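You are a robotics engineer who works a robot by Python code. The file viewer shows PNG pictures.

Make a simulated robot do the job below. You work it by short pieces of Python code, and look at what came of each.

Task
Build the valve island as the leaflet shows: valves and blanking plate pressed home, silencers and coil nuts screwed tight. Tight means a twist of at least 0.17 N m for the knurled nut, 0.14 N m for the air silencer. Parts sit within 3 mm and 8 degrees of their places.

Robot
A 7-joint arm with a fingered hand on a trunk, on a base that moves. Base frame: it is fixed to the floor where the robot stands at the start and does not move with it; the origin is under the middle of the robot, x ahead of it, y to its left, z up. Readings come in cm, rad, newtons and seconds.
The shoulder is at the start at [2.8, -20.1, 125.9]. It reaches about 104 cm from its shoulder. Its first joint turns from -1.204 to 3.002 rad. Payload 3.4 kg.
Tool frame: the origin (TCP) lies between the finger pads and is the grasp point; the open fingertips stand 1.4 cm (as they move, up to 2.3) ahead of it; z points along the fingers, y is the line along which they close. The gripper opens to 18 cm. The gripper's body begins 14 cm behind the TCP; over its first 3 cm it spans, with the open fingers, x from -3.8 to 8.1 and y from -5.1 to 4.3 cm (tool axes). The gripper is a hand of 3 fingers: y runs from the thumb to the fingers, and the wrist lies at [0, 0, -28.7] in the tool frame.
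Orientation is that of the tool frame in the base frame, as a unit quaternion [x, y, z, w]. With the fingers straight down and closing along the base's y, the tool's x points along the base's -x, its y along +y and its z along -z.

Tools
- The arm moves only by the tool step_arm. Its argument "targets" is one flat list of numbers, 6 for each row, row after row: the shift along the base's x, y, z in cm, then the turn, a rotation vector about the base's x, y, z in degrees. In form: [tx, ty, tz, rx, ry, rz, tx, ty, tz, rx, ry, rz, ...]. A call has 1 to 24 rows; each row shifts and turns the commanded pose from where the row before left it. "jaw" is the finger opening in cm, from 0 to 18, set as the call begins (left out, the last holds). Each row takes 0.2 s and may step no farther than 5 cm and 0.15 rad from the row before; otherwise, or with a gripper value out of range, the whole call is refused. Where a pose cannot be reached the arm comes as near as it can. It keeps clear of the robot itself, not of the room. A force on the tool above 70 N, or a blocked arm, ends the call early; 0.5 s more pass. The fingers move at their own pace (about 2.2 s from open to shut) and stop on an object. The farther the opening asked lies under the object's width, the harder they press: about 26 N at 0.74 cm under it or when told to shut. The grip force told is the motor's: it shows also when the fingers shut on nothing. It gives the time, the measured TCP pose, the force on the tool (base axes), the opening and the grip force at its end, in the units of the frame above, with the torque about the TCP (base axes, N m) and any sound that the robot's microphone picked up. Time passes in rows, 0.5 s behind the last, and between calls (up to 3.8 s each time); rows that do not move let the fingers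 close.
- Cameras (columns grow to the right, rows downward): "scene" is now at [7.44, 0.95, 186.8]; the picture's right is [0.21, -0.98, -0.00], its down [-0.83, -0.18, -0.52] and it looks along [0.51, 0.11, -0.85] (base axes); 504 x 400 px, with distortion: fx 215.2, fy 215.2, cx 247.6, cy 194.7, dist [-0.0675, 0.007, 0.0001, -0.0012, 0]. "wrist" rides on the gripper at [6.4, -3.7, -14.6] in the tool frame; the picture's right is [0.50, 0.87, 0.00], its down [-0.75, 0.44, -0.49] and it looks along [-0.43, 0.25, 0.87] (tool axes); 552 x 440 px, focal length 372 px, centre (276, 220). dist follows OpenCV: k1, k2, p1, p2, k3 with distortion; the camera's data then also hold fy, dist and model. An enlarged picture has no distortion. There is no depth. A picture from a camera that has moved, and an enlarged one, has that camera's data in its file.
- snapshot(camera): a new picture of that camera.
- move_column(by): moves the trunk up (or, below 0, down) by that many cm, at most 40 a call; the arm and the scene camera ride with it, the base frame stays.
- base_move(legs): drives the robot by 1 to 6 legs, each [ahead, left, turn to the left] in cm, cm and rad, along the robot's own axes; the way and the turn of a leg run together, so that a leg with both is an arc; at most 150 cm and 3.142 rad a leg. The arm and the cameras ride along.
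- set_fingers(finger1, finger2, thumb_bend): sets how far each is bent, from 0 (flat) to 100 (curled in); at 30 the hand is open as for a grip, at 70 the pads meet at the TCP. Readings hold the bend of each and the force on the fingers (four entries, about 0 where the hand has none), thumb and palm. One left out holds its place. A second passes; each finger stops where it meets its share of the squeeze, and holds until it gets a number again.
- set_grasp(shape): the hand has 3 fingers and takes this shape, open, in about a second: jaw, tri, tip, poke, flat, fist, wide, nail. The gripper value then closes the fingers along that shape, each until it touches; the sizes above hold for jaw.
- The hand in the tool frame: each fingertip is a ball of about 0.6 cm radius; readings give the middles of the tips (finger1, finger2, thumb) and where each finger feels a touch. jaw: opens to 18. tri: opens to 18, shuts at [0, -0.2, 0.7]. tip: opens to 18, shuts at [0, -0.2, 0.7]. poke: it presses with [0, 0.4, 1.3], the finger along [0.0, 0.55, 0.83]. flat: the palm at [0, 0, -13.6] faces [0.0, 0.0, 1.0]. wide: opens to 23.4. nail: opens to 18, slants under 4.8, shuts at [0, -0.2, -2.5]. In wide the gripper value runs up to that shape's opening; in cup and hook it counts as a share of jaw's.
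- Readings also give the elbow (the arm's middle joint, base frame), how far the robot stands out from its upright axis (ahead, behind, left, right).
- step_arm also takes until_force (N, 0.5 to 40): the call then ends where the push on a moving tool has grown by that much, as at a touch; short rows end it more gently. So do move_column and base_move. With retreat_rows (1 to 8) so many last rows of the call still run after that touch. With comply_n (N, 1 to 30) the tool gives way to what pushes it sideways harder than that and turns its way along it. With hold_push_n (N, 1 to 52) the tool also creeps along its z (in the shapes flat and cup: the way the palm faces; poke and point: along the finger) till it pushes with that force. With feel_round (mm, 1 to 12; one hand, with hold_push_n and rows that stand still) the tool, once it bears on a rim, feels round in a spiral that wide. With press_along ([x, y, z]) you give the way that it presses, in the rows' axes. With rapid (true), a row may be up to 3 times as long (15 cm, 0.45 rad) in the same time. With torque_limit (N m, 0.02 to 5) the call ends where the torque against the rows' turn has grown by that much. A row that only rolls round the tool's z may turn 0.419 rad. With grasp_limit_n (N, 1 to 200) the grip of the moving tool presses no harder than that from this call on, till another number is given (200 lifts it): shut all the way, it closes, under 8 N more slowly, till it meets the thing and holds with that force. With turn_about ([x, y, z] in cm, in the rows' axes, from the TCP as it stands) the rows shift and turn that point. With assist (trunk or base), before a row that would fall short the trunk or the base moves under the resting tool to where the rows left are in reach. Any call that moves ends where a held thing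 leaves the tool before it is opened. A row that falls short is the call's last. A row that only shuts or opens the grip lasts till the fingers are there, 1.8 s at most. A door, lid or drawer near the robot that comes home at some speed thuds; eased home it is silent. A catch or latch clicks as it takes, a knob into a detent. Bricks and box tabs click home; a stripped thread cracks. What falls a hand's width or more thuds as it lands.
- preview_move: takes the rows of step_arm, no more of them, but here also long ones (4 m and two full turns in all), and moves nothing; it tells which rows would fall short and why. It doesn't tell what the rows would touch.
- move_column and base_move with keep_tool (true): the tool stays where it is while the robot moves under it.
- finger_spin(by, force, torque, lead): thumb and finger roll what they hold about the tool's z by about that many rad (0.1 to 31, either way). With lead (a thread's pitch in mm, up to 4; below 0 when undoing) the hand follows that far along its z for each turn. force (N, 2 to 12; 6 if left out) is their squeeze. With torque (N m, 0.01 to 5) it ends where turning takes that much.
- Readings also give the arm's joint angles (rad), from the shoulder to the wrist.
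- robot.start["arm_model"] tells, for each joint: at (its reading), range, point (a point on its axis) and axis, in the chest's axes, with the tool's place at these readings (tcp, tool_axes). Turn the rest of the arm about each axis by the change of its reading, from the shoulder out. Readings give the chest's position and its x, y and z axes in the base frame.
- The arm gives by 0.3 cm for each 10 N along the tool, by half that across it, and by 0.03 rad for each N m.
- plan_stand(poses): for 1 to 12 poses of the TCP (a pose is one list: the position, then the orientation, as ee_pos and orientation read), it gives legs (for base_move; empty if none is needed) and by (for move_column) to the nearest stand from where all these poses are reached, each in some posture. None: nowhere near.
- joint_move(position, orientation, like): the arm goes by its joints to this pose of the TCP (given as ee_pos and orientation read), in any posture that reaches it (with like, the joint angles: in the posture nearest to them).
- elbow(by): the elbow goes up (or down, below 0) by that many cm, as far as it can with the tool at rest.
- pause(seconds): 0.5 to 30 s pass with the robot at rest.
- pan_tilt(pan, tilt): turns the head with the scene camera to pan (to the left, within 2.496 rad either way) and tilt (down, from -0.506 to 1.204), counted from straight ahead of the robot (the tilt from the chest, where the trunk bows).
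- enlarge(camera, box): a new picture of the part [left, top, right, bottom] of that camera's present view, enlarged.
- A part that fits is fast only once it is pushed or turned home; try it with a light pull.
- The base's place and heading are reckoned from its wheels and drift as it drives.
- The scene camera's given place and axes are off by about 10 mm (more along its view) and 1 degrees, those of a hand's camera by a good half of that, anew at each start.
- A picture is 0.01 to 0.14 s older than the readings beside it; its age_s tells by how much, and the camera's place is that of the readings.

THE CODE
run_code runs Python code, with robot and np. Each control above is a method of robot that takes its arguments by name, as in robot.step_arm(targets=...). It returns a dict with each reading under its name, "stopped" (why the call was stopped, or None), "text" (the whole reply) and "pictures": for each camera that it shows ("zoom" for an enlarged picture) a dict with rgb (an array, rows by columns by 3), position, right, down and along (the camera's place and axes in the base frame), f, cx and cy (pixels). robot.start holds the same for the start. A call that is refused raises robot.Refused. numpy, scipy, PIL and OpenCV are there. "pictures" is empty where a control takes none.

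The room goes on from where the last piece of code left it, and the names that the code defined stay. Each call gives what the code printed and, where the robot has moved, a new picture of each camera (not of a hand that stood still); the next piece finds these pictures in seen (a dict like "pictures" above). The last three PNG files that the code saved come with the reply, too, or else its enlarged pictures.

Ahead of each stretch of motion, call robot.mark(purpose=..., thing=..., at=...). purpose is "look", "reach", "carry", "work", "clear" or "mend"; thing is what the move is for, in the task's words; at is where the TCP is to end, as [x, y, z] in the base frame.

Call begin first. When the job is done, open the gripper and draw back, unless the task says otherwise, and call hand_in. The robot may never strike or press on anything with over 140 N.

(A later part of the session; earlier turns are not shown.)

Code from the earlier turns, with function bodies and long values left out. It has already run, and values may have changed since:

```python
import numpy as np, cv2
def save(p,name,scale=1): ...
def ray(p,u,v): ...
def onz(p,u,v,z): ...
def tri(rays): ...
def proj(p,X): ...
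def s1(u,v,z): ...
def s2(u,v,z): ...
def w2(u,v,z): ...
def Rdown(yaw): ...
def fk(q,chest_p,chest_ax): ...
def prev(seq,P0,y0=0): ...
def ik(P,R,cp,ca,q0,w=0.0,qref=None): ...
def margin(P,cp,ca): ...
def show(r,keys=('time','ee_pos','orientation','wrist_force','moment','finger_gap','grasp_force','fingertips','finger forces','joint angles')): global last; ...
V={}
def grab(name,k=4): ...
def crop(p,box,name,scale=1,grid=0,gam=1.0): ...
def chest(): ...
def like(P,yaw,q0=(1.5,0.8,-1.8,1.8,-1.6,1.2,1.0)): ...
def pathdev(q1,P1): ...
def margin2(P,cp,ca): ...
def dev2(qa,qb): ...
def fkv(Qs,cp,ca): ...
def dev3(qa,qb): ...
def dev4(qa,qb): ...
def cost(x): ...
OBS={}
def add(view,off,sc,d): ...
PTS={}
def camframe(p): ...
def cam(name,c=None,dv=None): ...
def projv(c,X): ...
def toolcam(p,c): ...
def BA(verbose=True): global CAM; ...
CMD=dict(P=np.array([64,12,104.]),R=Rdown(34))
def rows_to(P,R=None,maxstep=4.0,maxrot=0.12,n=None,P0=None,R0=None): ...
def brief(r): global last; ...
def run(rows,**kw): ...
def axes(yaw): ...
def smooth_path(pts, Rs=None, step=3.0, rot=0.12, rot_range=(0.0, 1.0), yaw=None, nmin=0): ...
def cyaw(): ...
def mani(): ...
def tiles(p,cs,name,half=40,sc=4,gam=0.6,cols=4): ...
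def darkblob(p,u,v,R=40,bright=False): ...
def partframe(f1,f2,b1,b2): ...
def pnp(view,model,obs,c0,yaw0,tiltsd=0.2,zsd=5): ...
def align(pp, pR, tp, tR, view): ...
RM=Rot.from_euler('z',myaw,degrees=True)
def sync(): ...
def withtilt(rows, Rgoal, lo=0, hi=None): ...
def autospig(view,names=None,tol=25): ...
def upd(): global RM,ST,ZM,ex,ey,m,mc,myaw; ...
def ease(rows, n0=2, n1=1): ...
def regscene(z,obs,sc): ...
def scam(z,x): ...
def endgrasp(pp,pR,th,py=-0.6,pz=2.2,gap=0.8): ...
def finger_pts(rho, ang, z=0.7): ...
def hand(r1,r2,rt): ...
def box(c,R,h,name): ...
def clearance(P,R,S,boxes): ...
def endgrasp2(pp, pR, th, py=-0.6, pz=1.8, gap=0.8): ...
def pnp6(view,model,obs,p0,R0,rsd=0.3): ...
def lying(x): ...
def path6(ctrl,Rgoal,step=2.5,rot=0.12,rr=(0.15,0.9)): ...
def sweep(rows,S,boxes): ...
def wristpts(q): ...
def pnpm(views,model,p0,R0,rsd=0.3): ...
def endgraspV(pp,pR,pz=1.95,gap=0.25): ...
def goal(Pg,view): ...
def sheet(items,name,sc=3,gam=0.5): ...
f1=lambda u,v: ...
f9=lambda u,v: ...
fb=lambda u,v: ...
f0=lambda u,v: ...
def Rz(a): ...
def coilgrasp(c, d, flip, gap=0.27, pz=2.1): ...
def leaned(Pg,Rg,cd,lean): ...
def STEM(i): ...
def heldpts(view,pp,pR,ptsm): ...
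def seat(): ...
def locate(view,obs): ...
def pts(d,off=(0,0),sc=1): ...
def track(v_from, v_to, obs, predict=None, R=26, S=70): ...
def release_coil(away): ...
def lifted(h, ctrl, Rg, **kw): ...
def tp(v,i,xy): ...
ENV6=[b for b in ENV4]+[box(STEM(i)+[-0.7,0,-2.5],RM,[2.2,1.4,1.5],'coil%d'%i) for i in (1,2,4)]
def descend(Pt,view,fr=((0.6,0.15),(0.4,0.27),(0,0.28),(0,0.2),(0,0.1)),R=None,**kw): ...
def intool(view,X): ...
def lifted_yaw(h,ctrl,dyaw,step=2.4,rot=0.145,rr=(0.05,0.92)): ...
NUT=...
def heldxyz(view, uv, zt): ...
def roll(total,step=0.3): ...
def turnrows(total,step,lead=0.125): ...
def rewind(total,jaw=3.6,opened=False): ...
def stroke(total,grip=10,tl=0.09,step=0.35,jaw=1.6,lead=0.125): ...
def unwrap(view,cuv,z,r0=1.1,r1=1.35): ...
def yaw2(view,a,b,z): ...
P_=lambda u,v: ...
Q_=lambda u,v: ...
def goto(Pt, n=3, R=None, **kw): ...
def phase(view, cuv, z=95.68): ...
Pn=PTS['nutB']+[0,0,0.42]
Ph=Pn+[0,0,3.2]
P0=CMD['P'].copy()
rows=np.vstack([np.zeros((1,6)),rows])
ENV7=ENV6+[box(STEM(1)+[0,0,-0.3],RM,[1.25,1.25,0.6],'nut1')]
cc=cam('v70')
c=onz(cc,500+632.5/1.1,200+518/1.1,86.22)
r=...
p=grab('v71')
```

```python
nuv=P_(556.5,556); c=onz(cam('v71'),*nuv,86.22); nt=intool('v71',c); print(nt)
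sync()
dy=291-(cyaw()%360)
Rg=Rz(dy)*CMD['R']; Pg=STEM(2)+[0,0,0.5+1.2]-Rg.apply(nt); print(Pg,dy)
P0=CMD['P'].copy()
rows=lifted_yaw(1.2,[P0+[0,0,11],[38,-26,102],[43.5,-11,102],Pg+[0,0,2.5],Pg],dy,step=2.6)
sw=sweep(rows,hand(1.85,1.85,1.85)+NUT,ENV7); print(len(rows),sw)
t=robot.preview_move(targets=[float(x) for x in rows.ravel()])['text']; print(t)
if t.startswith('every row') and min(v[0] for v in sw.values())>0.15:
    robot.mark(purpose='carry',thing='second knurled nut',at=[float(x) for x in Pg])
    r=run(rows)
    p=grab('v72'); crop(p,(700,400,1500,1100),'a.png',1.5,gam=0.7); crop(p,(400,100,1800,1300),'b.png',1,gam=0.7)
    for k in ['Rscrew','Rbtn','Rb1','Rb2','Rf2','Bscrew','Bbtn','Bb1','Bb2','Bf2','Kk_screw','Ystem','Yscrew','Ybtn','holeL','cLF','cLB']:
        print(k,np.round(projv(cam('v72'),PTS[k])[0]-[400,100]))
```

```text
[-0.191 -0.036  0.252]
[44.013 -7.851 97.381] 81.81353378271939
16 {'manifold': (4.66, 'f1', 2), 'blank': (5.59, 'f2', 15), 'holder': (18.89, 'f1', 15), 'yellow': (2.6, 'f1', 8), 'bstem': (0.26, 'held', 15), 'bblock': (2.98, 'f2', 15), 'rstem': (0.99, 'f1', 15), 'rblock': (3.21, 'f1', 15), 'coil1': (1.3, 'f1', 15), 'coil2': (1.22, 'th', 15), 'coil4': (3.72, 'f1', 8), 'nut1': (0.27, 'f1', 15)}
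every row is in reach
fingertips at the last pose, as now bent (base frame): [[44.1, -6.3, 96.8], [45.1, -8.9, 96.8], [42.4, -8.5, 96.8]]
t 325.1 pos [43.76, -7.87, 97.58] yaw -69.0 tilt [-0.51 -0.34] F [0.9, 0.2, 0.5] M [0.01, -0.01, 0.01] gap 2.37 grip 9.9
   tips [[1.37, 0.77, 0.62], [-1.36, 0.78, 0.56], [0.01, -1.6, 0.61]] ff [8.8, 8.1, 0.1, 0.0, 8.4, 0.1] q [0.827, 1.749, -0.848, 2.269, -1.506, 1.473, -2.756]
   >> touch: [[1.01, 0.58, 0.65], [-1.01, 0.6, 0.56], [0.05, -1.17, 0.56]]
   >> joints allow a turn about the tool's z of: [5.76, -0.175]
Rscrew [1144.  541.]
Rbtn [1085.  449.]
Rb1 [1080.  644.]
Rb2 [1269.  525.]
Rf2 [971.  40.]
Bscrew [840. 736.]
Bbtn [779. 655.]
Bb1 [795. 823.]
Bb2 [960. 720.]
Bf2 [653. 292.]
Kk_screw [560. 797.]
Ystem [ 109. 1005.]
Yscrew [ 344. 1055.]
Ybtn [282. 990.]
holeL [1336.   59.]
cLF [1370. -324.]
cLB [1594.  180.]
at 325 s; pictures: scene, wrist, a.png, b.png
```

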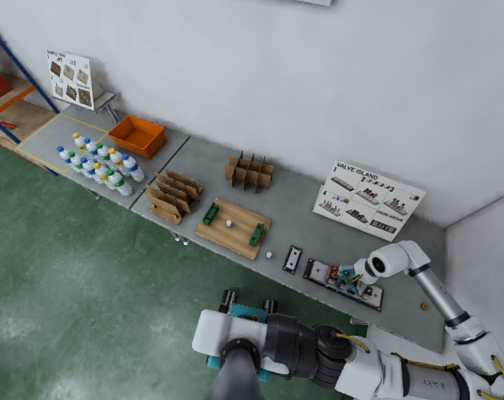

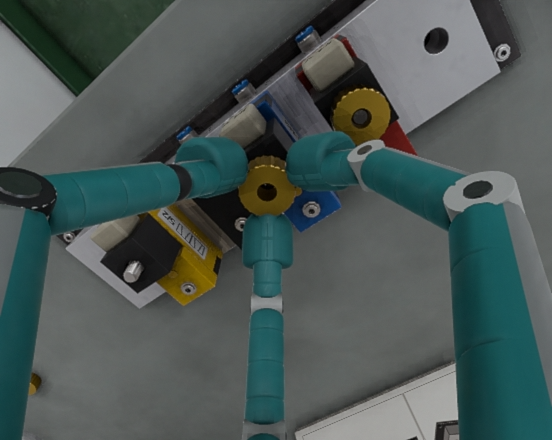

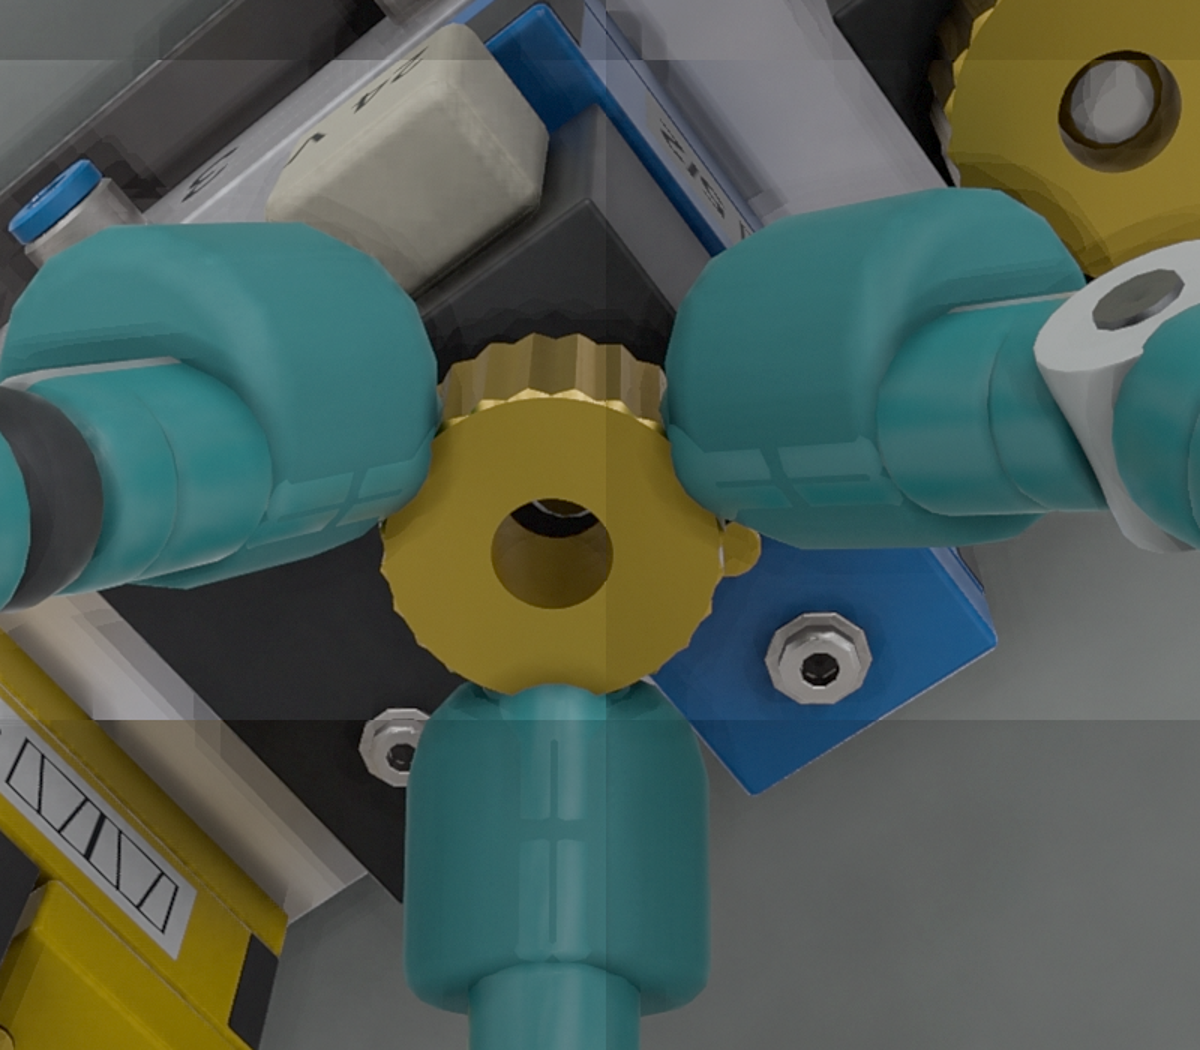

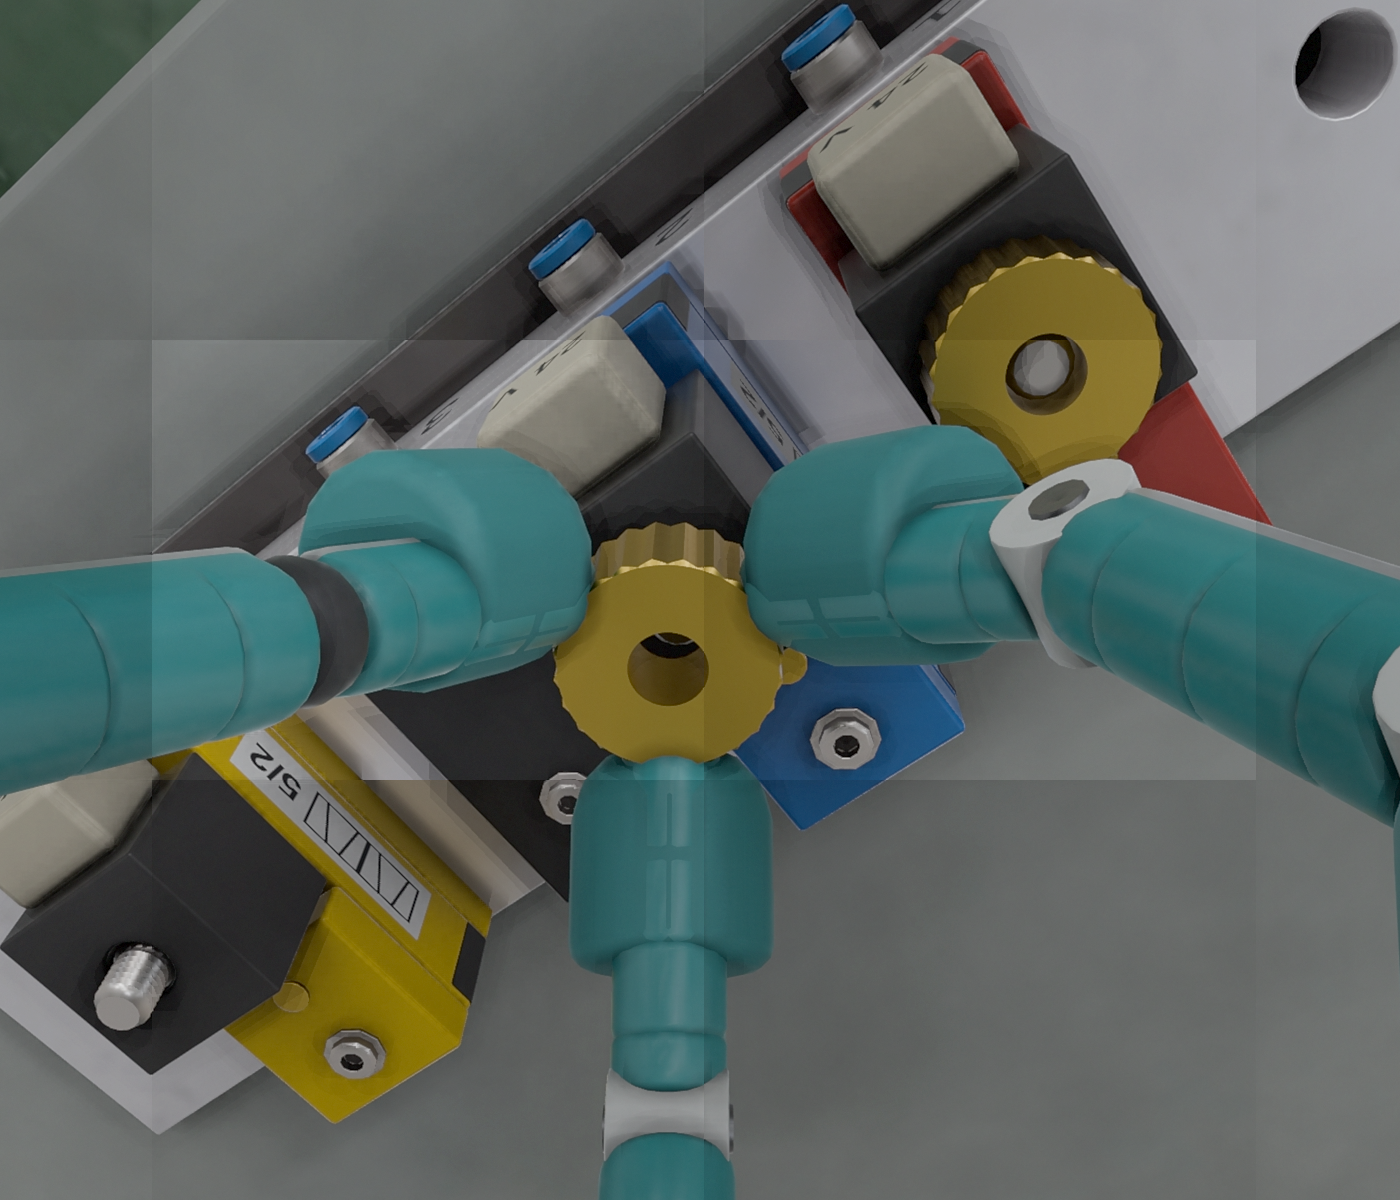

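```python
o=pts({'Bscrew':(820,668),'Bb1':(755,797),'Bb2':(999,643),'Bf2':(541,4),'Kk_screw':(402,757)},(700,400),1.5)
o.update(pts({'holeL':(1346,64),'Ystem':(118,1012),'Yscrew':(352,1061),'Ybtn':(291,997),'Yb1':(334,1125),'cRB':(158,1134)},(400,100),1))
locate('v72',o); OBS['v72']=o; cc=cam('v72')
nuv=P_(552,553)
c,zt=heldxyz('v72',nuv,0.25); b=c+[0,0,-1.2]; print(b,STEM(2)-b)
print('stem from own valve',onz(cc,*P_(820,668),92.79)-PTS['Bscrew'],onz(cc,*P_(755,797),92.46)-PTS['Bb1'])
print('stem glimpse',onz(cc,*P_(563,517-37),95.43)-b)
print('red stem',onz(cc,400+1042,100+368,95.43))
crop(V['v72'],(1010,700,1130,820),'a.png',8,gam=0.5)
```

```text
dv [-3.3  0.4 -1.5] [-0.147 -0.003 -0.067] res {'Bscrew': [1.1, -0.7], 'Bb1': [-0.3, -0.6], 'Bb2': [1.4, -0.7], 'Bf2': [0.1, -1.4], 'Kk_screw': [-0.9, -1.1], 'holeL': [-0.8, 2.3], 'Ystem': [-0.6, 1.1], 'Yscrew': [-0.0, 0.6], 'Ybtn': [-1.3, -0.2], 'Yb1': [0.2, -1.4], 'cRB': [0.7, 1.5]}
[43.834 -7.947 96.061] [ 0.213 -0.098 -0.63 ]
stem from own valve [-0.    -0.019 -0.001] [ 0.013 -0.003 -0.001]
stem glimpse [ 0.19  -0.125 -0.631]
red stem [44.221 -3.026 95.43 ]
at 325 s; pictures: a.png
```

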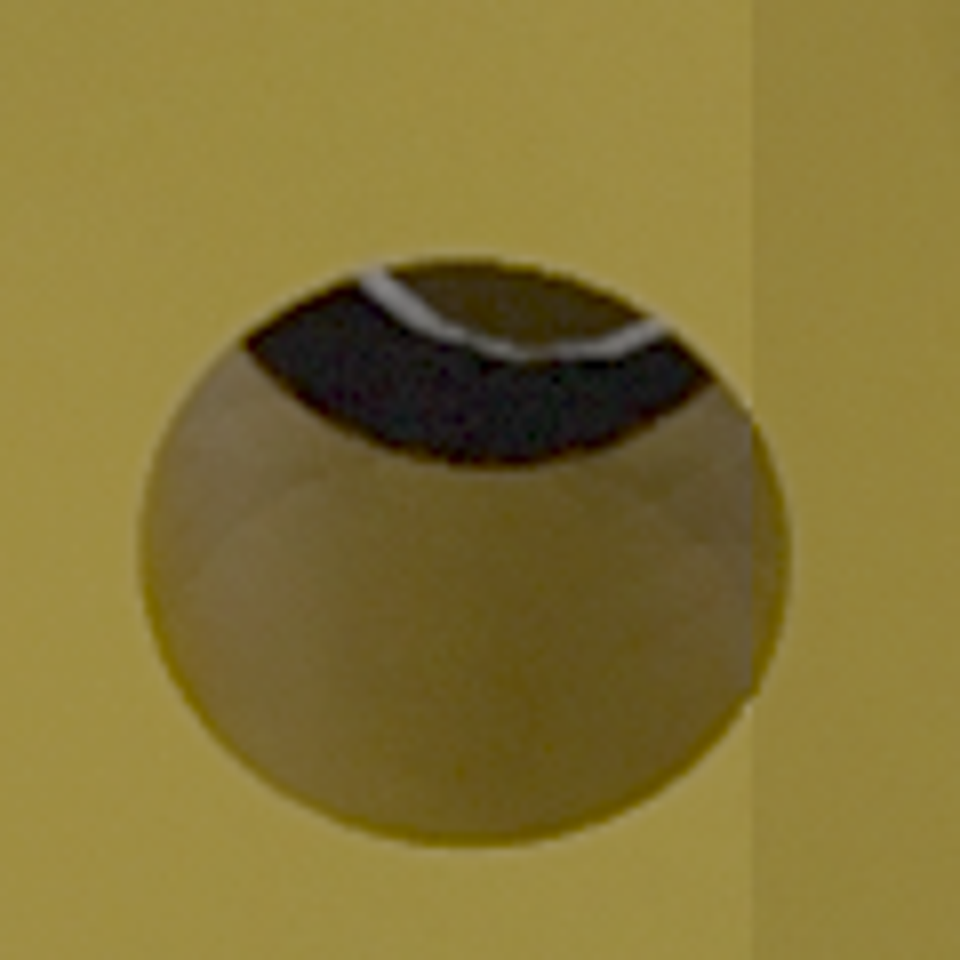

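```python
r=run([[0.13,-0.07,-0.2,0,0,0],[0.07,-0.04,-0.2,0,0,0]],until_force=3)
p=grab('v73'); o2=track('v72','v73',OBS['v72'],predict=True); locate('v73',o2); OBS['v73']=o2
c,zt=heldxyz('v73',nuv,0.25); b=c+[0,0,-1.2]; print(b,STEM(2)-b)
crop(p,(1010,700,1130,820),'a.png',8,gam=0.5)
```

```text
t 326.0 pos [44.0, -8.06, 97.09] yaw -69.0 tilt [-0.51 -0.34] F [0.3, 0.3, -1.3] M [0.05, 0.0, 0.03] gap 2.37 grip 9.5
   tips [[1.37, 0.77, 0.62], [-1.36, 0.78, 0.56], [0.01, -1.6, 0.61]] ff [8.8, 8.2, 0.1, 0.0, 8.4, 0.0] q [0.819, 1.745, -0.859, 2.262, -1.52, 1.459, -2.759]
   >> touch: [[1.14, 0.58, 0.59], [-0.99, 0.56, 0.6], [0.03, -1.22, 0.66]]
   >> joints allow a turn about the tool's z of: [5.76, -0.175]
dv [-1.2 -0.5 -1.2] [ 0.032 -0.017 -0.004] res {'Bscrew': [0.6, -0.6], 'Bb1': [-1.0, -0.9], 'Bb2': [0.7, -0.5], 'Bf2': [-0.3, -0.6], 'Kk_screw': [-0.8, -1.1], 'holeL': [0.7, 2.1], 'Ystem': [-0.0, 1.2], 'Yscrew': [0.1, 0.7], 'Ybtn': [-1.2, -0.0], 'Yb1': [0.5, -1.6], 'cRB': [0.8, 1.4]}
[43.886 -7.981 95.637] [ 0.161 -0.064 -0.206]
at 326 s; pictures: scene, wrist, a.png
```

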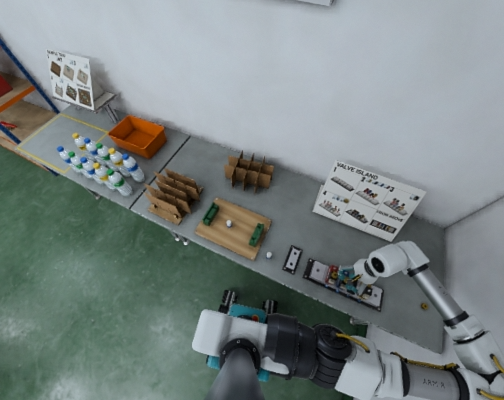

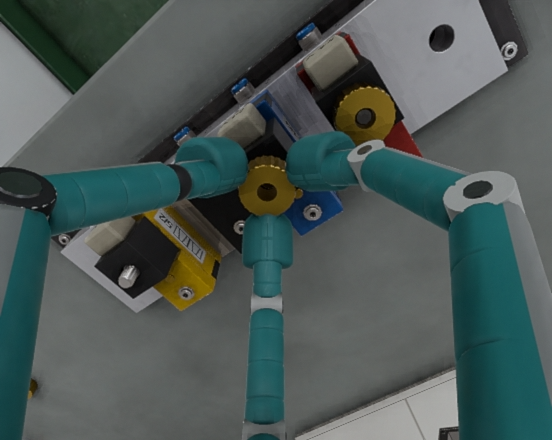

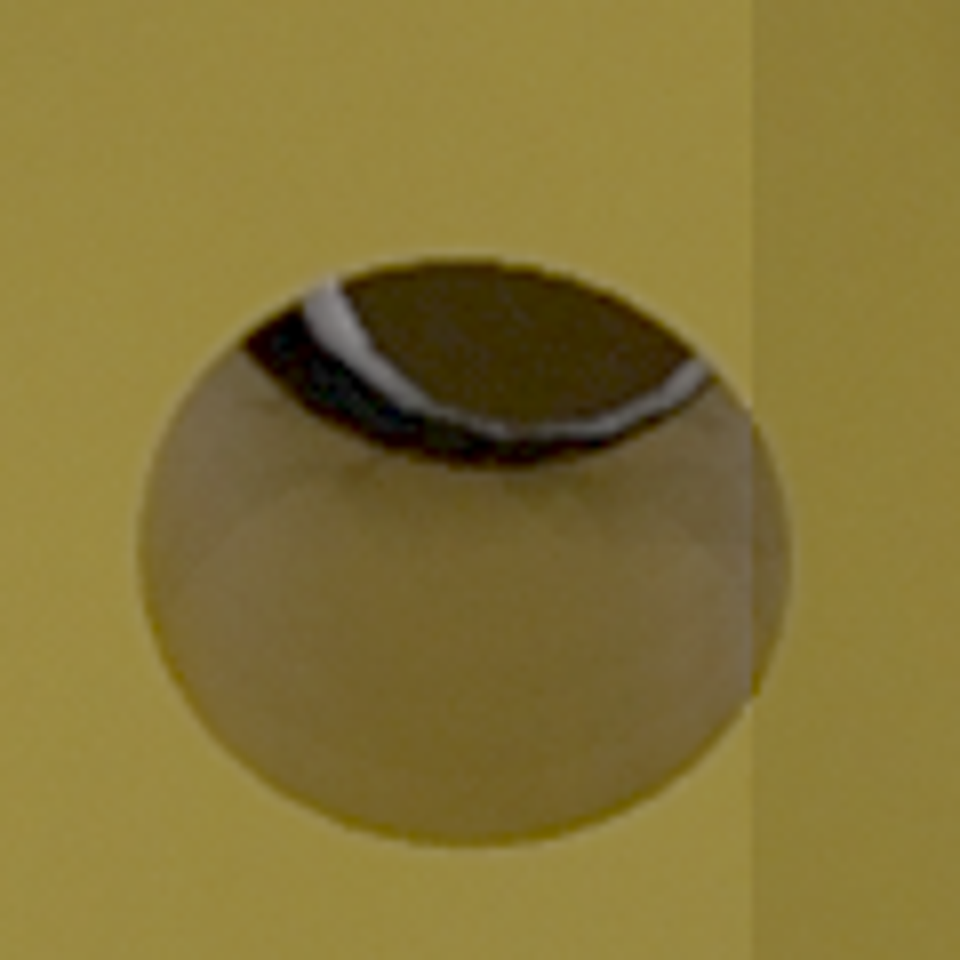

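```python
robot.mark(purpose='work',thing='second knurled nut',at=[44.05,-8.05,96.3])
r=run([[0.16,-0.06,0,0,0,0],[0,0,-0.05,0,0,0]]+[[0,0,-0.15,0,0,0]]*6,until_force=4)
p=grab('v74'); o2=track('v73','v74',OBS['v73'],predict=True); locate('v74',o2); OBS['v74']=o2
c,zt=heldxyz('v74',nuv,0.25); b=c+[0,0,-1.2]; print(b,STEM(2)-b)
crop(p,(1010,700,1130,820),'a.png',8,gam=0.5)
```

```text
t 327.9 pos [44.13, -8.06, 96.51] yaw -69.0 tilt [-0.51 -0.34] F [-2.5, -0.3, 0.5] M [-0.03, 0.04, -0.04] gap 2.39 grip 10.1
   tips [[1.27, 0.75, 0.63], [-1.37, 0.72, 0.57], [0.01, -1.6, 0.61]] ff [8.8, 8.4, 0.0, 0.0, 9.7, 0.0] q [0.81, 1.737, -0.864, 2.255, -1.531, 1.452, -2.759]
   >> touch: [[1.0, 0.64, 0.57], [-1.16, 0.46, 0.58], [-0.03, -1.32, 0.61]]
   >> joints allow a turn about the tool's z of: [5.76, -0.175]
   >> stopped in row 7: the force on the tool changed by as much as was asked; the commanded pose now lies on the row's line, as far along as the tool got
   stopped: stopped in row 7: the force on the tool changed by as much as was asked; the commanded pose now lies on the row's line, as far along as the tool got
dv [-0.2 -0.4 -0.3] [-0.008  0.077 -0.011] res {'Bscrew': [0.1, -0.8], 'Bb1': [-1.6, -1.3], 'Bb2': [0.5, -0.8], 'Bf2': [-0.6, -0.5], 'Kk_screw': [-0.4, -1.0], 'holeL': [1.6, 1.9], 'Ystem': [0.3, 1.2], 'Yscrew': [0.1, 0.9], 'Ybtn': [-0.9, 0.1], 'Yb1': [0.6, -1.7], 'cRB': [0.7, 1.8]}
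[44.096 -8.003 95.05 ] [-0.049 -0.043  0.381]
at 328 s; pictures: scene, wrist, a.png
```

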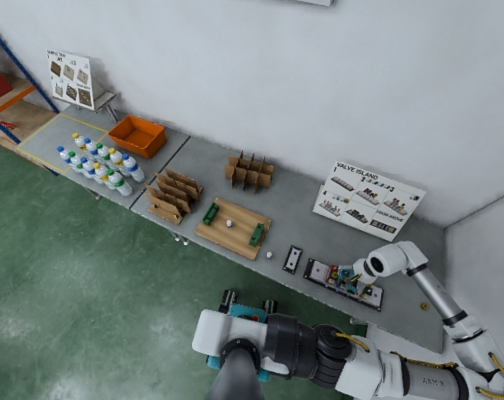

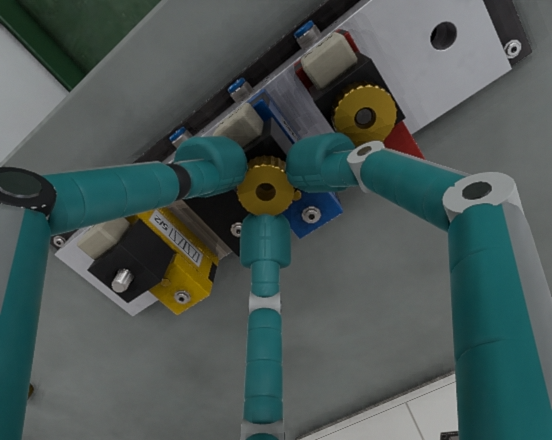

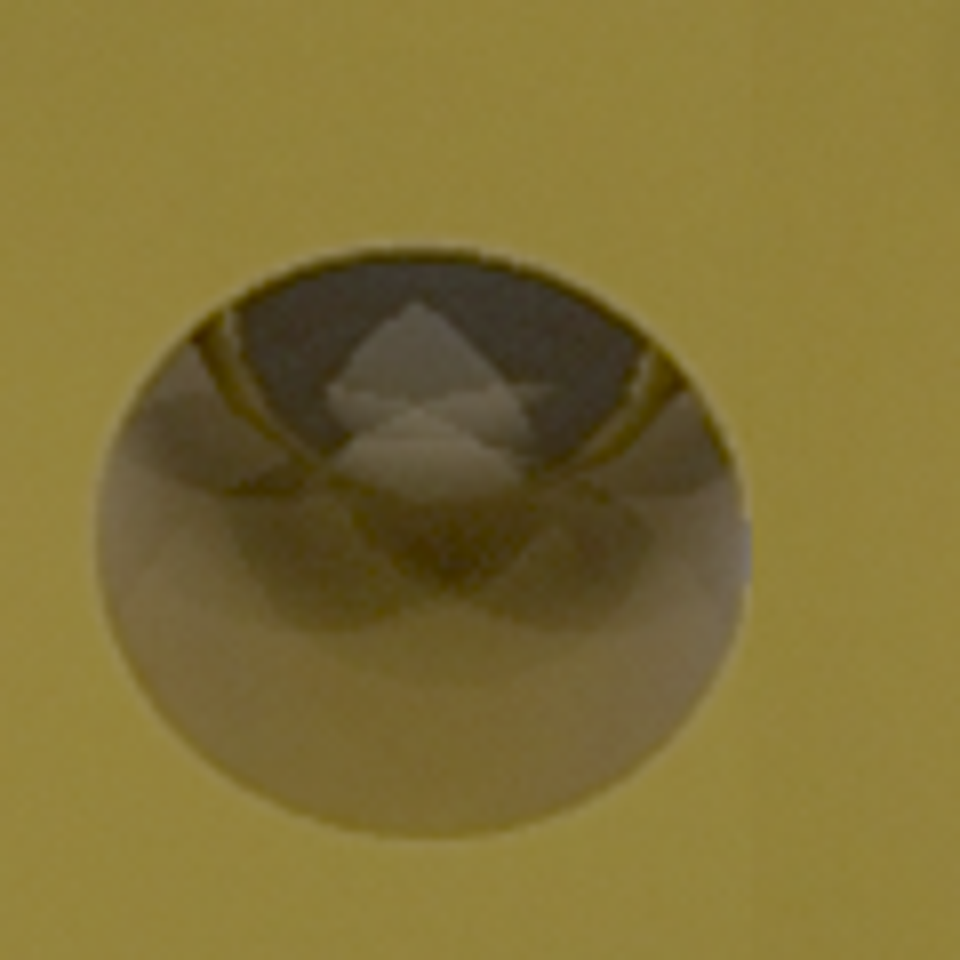

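```python
rows=turnrows(5.6,0.35,lead=0); rows[0,0]=-0.05
r=run(rows,hold_push_n=4,press_along=[0,0,-1],torque_limit=0.12,turn_about=[-0.02,-0.05,0])
sync()
p=grab('v75'); crop(p,(1010,700,1130,820),'a.png',8,gam=0.5)
```

```text
t 331.8 pos [44.09, -8.06, 96.36] yaw -29.7 tilt [ 0.13 -0.39] F [-2.1, 0.0, 2.9] M [-0.04, 0.01, 0.02] gap 2.31 grip 9.7
   tips [[1.43, 0.82, 0.62], [-1.39, 0.81, 0.61], [0.01, -1.6, 0.61]] ff [9.1, 8.7, 0.0, 0.0, 9.7, 0.0] q [0.623, 1.785, -0.717, 2.265, -1.518, 1.377, 2.84]
   >> touch: [[1.13, 0.61, 0.67], [-0.98, 0.55, 0.58], [-0.02, -1.18, 0.66]]
   >> joints allow a turn about the tool's z of: [0.175, -5.76]
   stopped: None
at 332 s; pictures: scene, wrist, a.png
```

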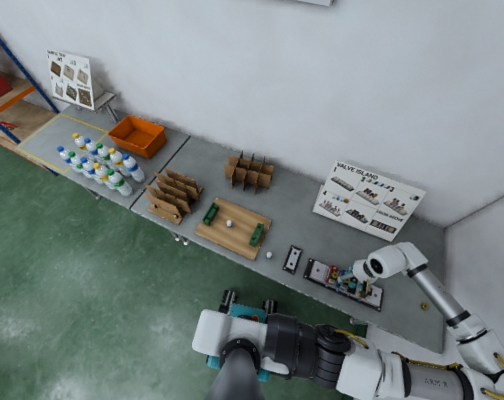

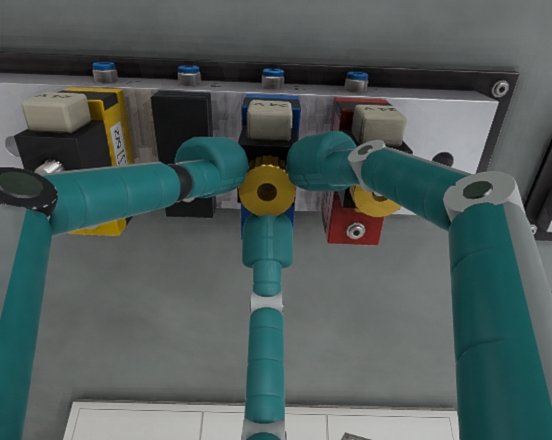

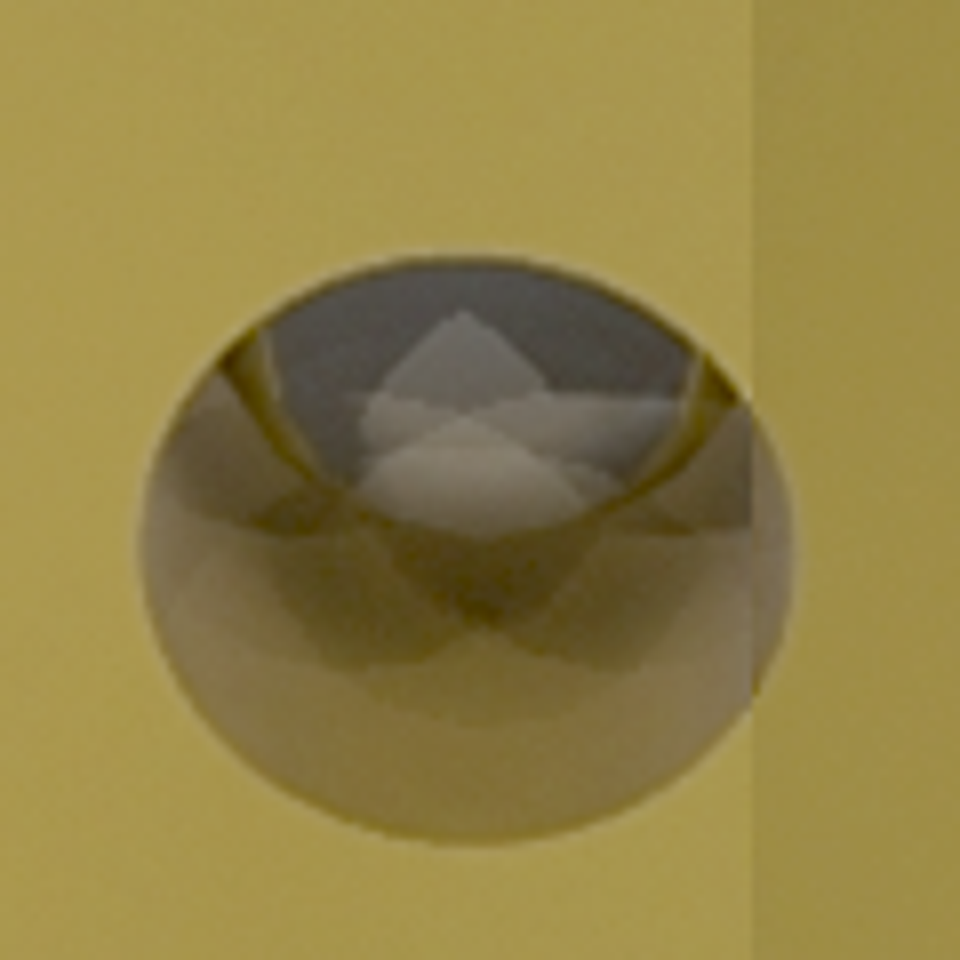

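```python
def cycle(total,d=(0,0,0),grip=10,tl=0.09,step=0.4,jaw=1.6,opn=3.3,lead=0.125,back=None):
    back=total if back is None else back
    rows=np.vstack([np.zeros((1,6)),turnrows(-back,0.41)]); rows[1:,:3]+=np.array(d)/(len(rows)-1)
    r=run(rows,jaw=opn,torque_limit=0.15)
    if r['stopped']: return r
    return run(np.vstack([np.zeros((1,6)),turnrows(total,step,lead)]),jaw=jaw,grasp_limit_n=grip,torque_limit=tl)
r=cycle(5.6,d=(-0.03,0,0.14))
p=grab('v76'); crop(p,(700,400,1500,1100),'a.png',1.2,gam=0.6)
```

```text
t 336.2 pos [44.14, -8.12, 96.36] yaw -69.0 tilt [-0.19 -0.28] F [-0.2, 0.3, -0.6] M [0.03, -0.01, -0.03] gap 3.51 grip 0.0
   tips [[2.03, 1.13, 0.73], [-2.02, 1.11, 0.67], [0.04, -2.32, 0.65]] ff [0.0, 0.0, 0.0, 0.0, 0.0, 0.0] q [0.668, 1.772, -0.749, 2.258, -1.515, 1.401, -2.761]
   >> joints allow a turn about the tool's z of: [5.76, -0.175]
t 340.3 pos [44.05, -8.04, 96.17] yaw -29.3 tilt [-0.06 -0.22] F [-2.3, 1.3, -0.2] M [0.0, -0.01, 0.04] gap 2.42 grip 9.8
   tips [[1.31, 0.82, 0.68], [-1.4, 0.78, 0.64], [-0.03, -1.64, 0.59]] ff [8.7, 8.0, 0.1, 0.1, 9.7, 0.0] q [0.613, 1.782, -0.714, 2.262, -1.517, 1.374, 2.833]
   >> touch: [[0.99, 0.56, 0.69], [-1.01, 0.62, 0.63], [-0.1, -1.31, 0.62]]
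   >> joints allow a turn about the tool's z of: [0.175, -5.76]
at 340 s; pictures: scene, wrist, a.png
```

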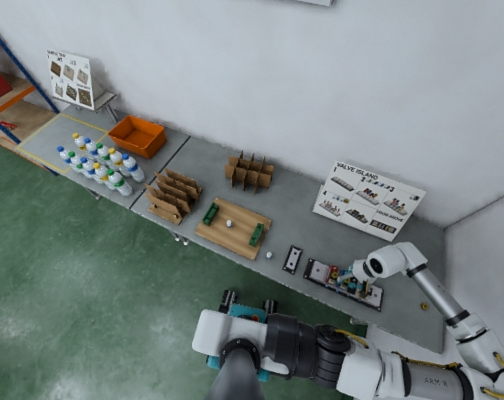

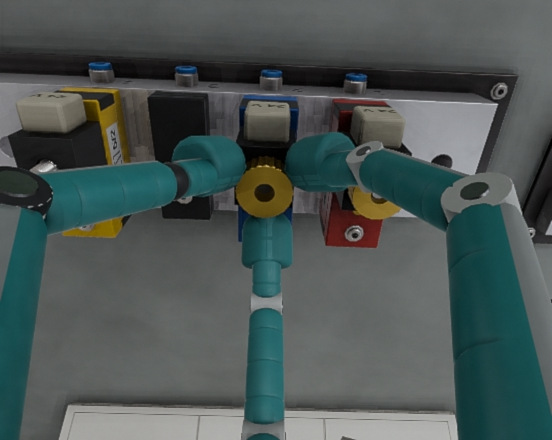

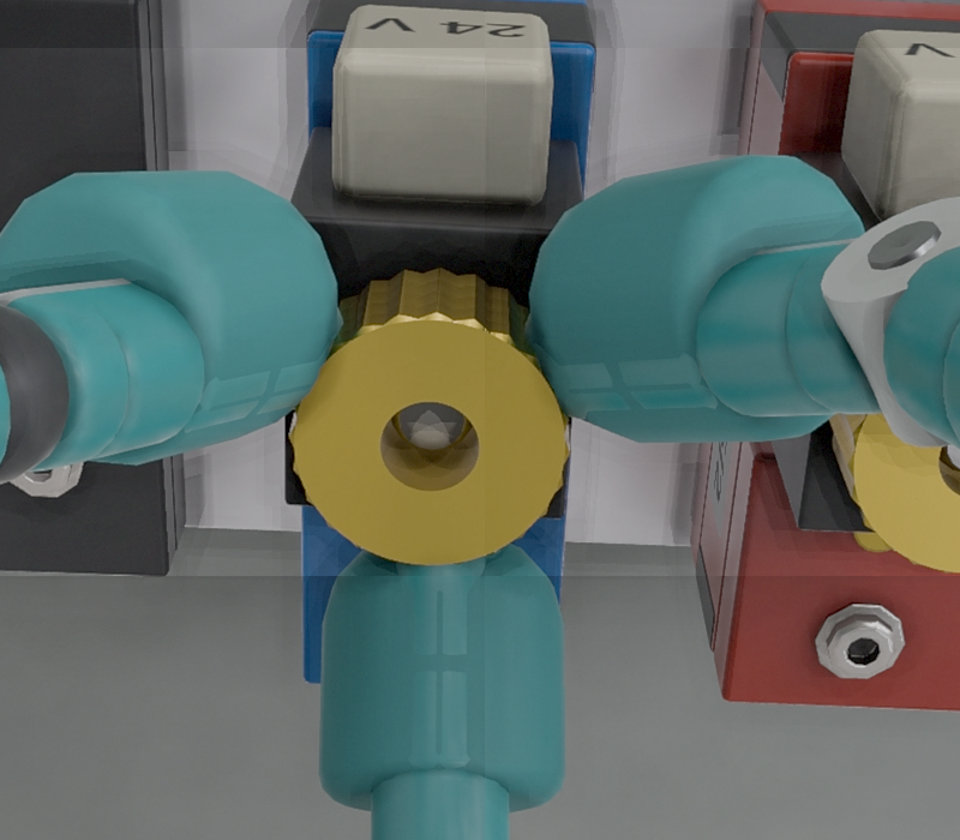

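```python
r=cycle(5.6,d=(-0.07,0.04,0.24))
if not r['stopped'] and r['ee_pos'][2]>96.1:
    F=np.array(r['wrist_force']); dz=96.36-r['ee_pos'][2]
    r=cycle(5.6,d=(np.clip(0.025*F[0],-.08,.08),np.clip(0.025*F[1],-.08,.08),dz))
p=grab('v77'); crop(p,(700,400,1500,1100),'a.png',1.5,gam=0.6)
```

```text
t 344.5 pos [44.04, -7.97, 96.55] yaw -69.0 tilt [-0.35 -0.31] F [0.4, -0.2, -0.1] M [0.0, -0.02, -0.03] gap 3.28 grip 0.1
   tips [[1.9, 1.23, 0.72], [-2.02, 1.11, 0.76], [-0.06, -2.38, 0.75]] ff [0.0, 0.1, 0.0, 0.0, 0.1, 0.0] q [0.667, 1.773, -0.744, 2.264, -1.513, 1.401, -2.758]
   >> joints allow a turn about the tool's z of: [5.76, -0.175]
t 348.9 pos [44.02, -8.04, 96.36] yaw -29.7 tilt [ 0.13 -0.39] F [-0.5, 0.4, -0.2] M [-0.01, -0.03, 0.05] gap 2.21 grip 7.1
   tips [[1.42, 0.77, 0.73], [-1.44, 0.8, 0.73], [-0.01, -1.57, 0.7]] ff [5.0, 6.3, 0.0, 0.0, 5.6, 0.0] q [0.614, 1.789, -0.717, 2.269, -1.518, 1.37, 2.843]
   >> touch: [[0.99, 0.59, 0.76], [-1.12, 0.61, 0.68], [-0.06, -1.22, 0.75]]
   >> joints allow a turn about the tool's z of: [0.175, -5.76]
t 353.3 pos [44.06, -8.06, 96.35] yaw -69.1 tilt [-0.13 -0.19] F [-0.6, -0.1, 0.4] M [0.01, -0.02, 0.02] gap 3.27 grip 0.1
   tips [[2.03, 1.1, 0.76], [-1.84, 1.12, 0.84], [-0.03, -2.2, 0.69]] ff [0.0, 0.0, 0.0, 0.1, 0.1, 0.0] q [0.67, 1.777, -0.752, 2.262, -1.513, 1.396, -2.763]
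   >> joints allow a turn about the tool's z of: [5.76, -0.175]
t 357.7 pos [44.12, -8.05, 96.19] yaw -29.7 tilt [ 0.16 -0.28] F [0.9, -0.3, -0.4] M [0.0, -0.03, -0.03] gap 2.39 grip 10.0
   tips [[1.36, 0.78, 0.6], [-1.44, 0.74, 0.69], [0.02, -1.6, 0.51]] ff [8.4, 9.6, 0.1, 0.1, 8.1, 0.0] q [0.623, 1.784, -0.726, 2.265, -1.522, 1.37, 2.84]
   >> touch: [[0.97, 0.66, 0.55], [-1.06, 0.52, 0.68], [-0.03, -1.15, 0.59]]
   >> joints allow a turn about the tool's z of: [0.175, -5.76]
at 358 s; pictures: scene, wrist, a.png
```

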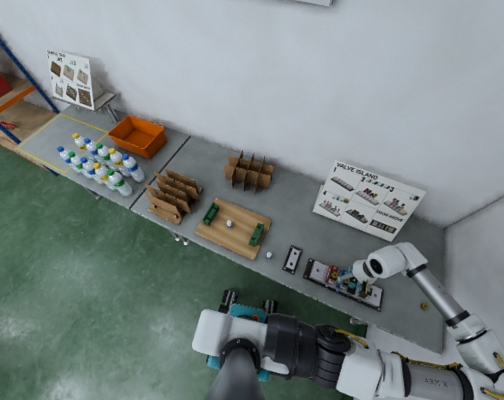

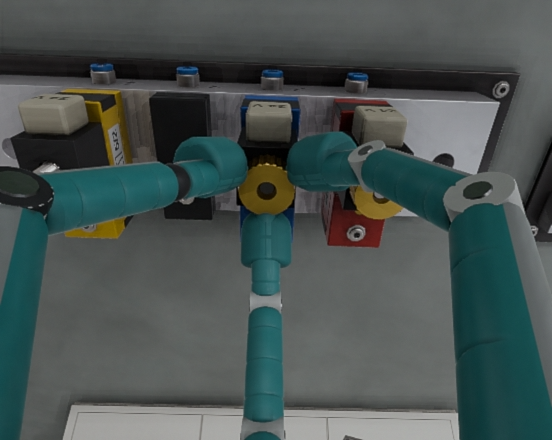

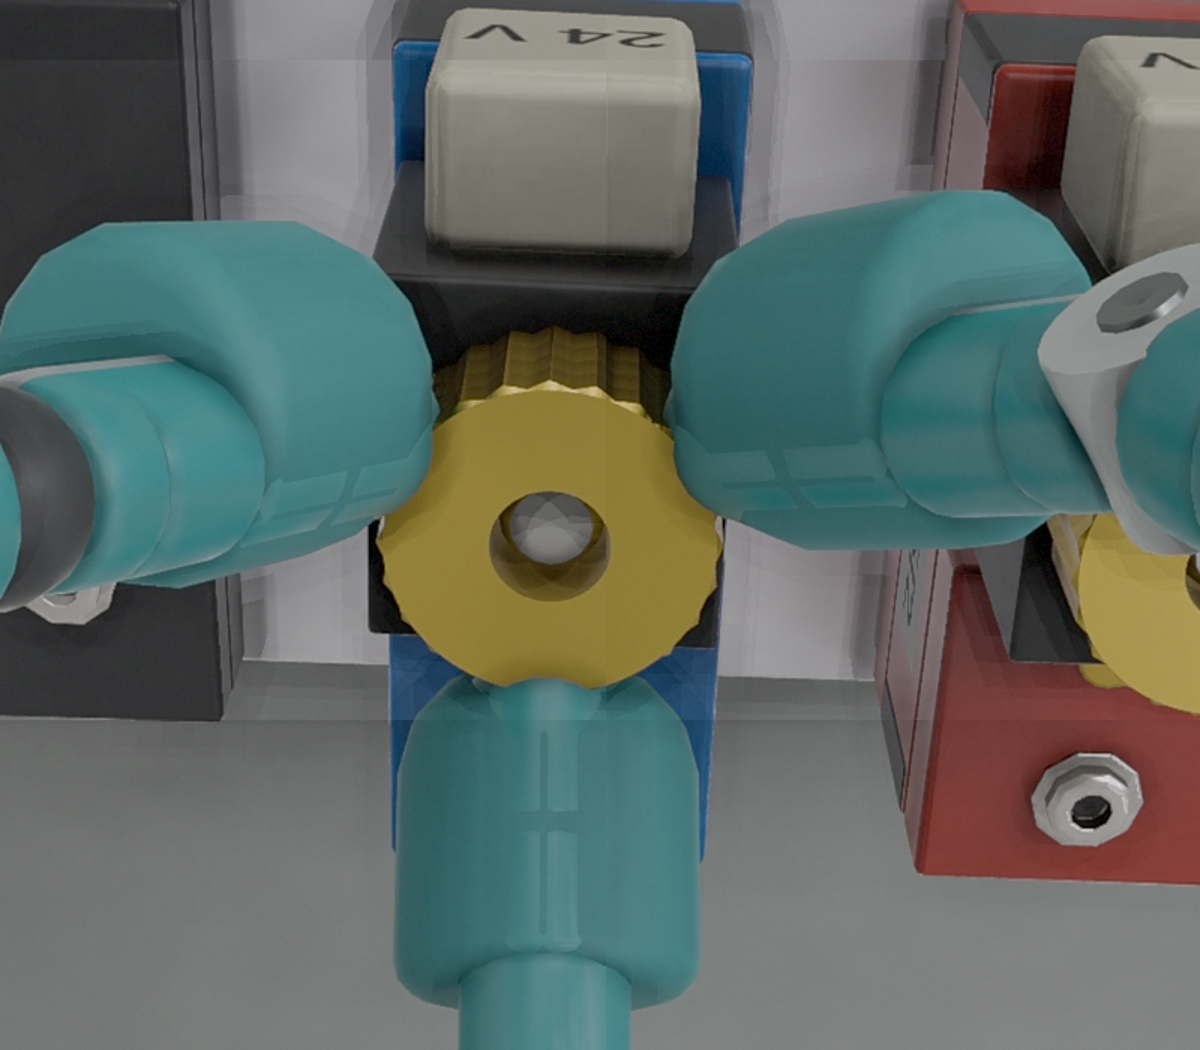

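```python
def laststroke(fast,slow,grip=16,tl=0.19,jaw=1.0,lead=0.1):
    rows=np.vstack([np.zeros((1,6)),turnrows(fast,0.36,lead),turnrows(slow,0.155,lead)]) if fast>0 else np.vstack([np.zeros((1,6)),turnrows(slow,0.155,lead)])
    return run(rows,jaw=jaw,grasp_limit_n=grip,torque_limit=tl)
rows=np.vstack([np.zeros((1,6)),turnrows(-5.5,0.41)]); rows[1:,2]+=0.05/(len(rows)-1)
r=run(rows,jaw=3.3,torque_limit=0.15)
if not r['stopped']: r=laststroke(3.24,2.16)
p=grab('v78'); crop(p,(700,400,1500,1100),'a.png',1.5,gam=0.6)
```

```text
t 362.0 pos [44.17, -8.07, 96.18] yaw -74.6 tilt [-0.19 -0.43] F [0.0, -0.1, 0.2] M [0.01, 0.03, -0.01] gap 3.34 grip 0.0
   tips [[1.93, 1.24, 0.69], [-2.03, 1.13, 0.77], [0.01, -2.28, 0.76]] ff [0.0, 0.1, 0.1, 0.1, 0.0, 0.1] q [0.667, 1.775, -0.745, 2.264, -1.513, 1.4, -2.663]
   >> joints allow a turn about the tool's z of: [5.585, -0.175]
Traceback (most recent call last):
  File "code155", line 6, in <module>
    if not r['stopped']: r=laststroke(3.24,2.16)
                           ~~~~~~~~~~^^^^^^^^^^^
  File "code155", line 3, in laststroke
    return run(rows,jaw=jaw,grasp_limit_n=grip,torque_limit=tl)
  File "code24", line 23, in run
    r=robot.step_arm(targets=[float(x) for x in rows.ravel()],**kw)
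Refused: targets must be a list of 6 to 144 entries
at 362 s; pictures: scene, wrist
```

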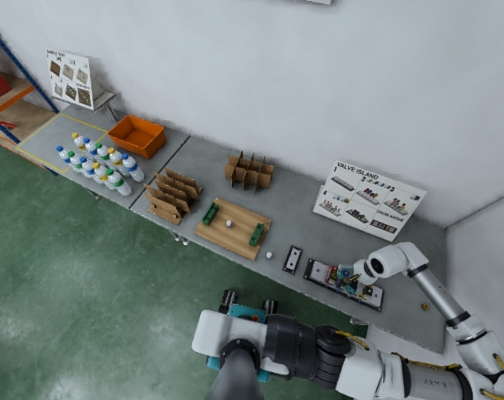

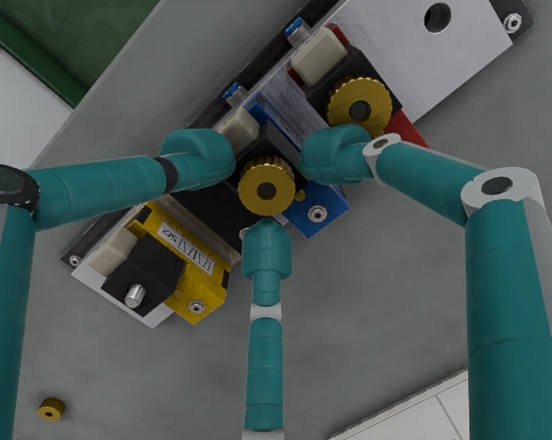

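```python
def laststroke(nf,ns,grip=16,tl=0.19,jaw=1.0,lead=0.0,fs=0.36,ss=0.155):
    row=lambda a:[0,0,-lead*a/(2*np.pi),0,0,-np.degrees(a)]
    return run([[0]*6]+[row(fs)]*nf+[row(ss)]*ns,jaw=jaw,grasp_limit_n=grip,torque_limit=tl)
r=laststroke(9,14)
p=grab('v78'); crop(p,(700,400,1500,1100),'a.png',1.5,gam=0.6)
```

```text
t 366.3 pos [43.96, -8.12, 96.09] yaw 61.9 tilt [0.59 0.35] F [0.4, 1.2, 0.8] M [0.01, 0.02, 0.23] gap 2.49 grip 16.0
   tips [[1.38, 0.69, 0.62], [-1.2, 0.99, 0.59], [-0.04, -1.54, 0.58]] ff [14.3, 15.5, 0.0, 0.1, 14.6, 0.1] q [0.648, 1.798, -0.764, 2.265, -1.518, 1.34, 1.229]
   >> touch: [[1.12, 0.45, 0.59], [-1.04, 0.82, 0.59], [0.01, -1.14, 0.59]]
   >> joints allow a turn about the tool's z of: [1.745, -4.189]
   >> stopped in row 15: the torque grew by the amount asked; the commanded pose is now the measured one
   stopped: stopped in row 15: the torque grew by the amount asked; the commanded pose is now the measured one
at 366 s; pictures: scene, wrist, a.png
```

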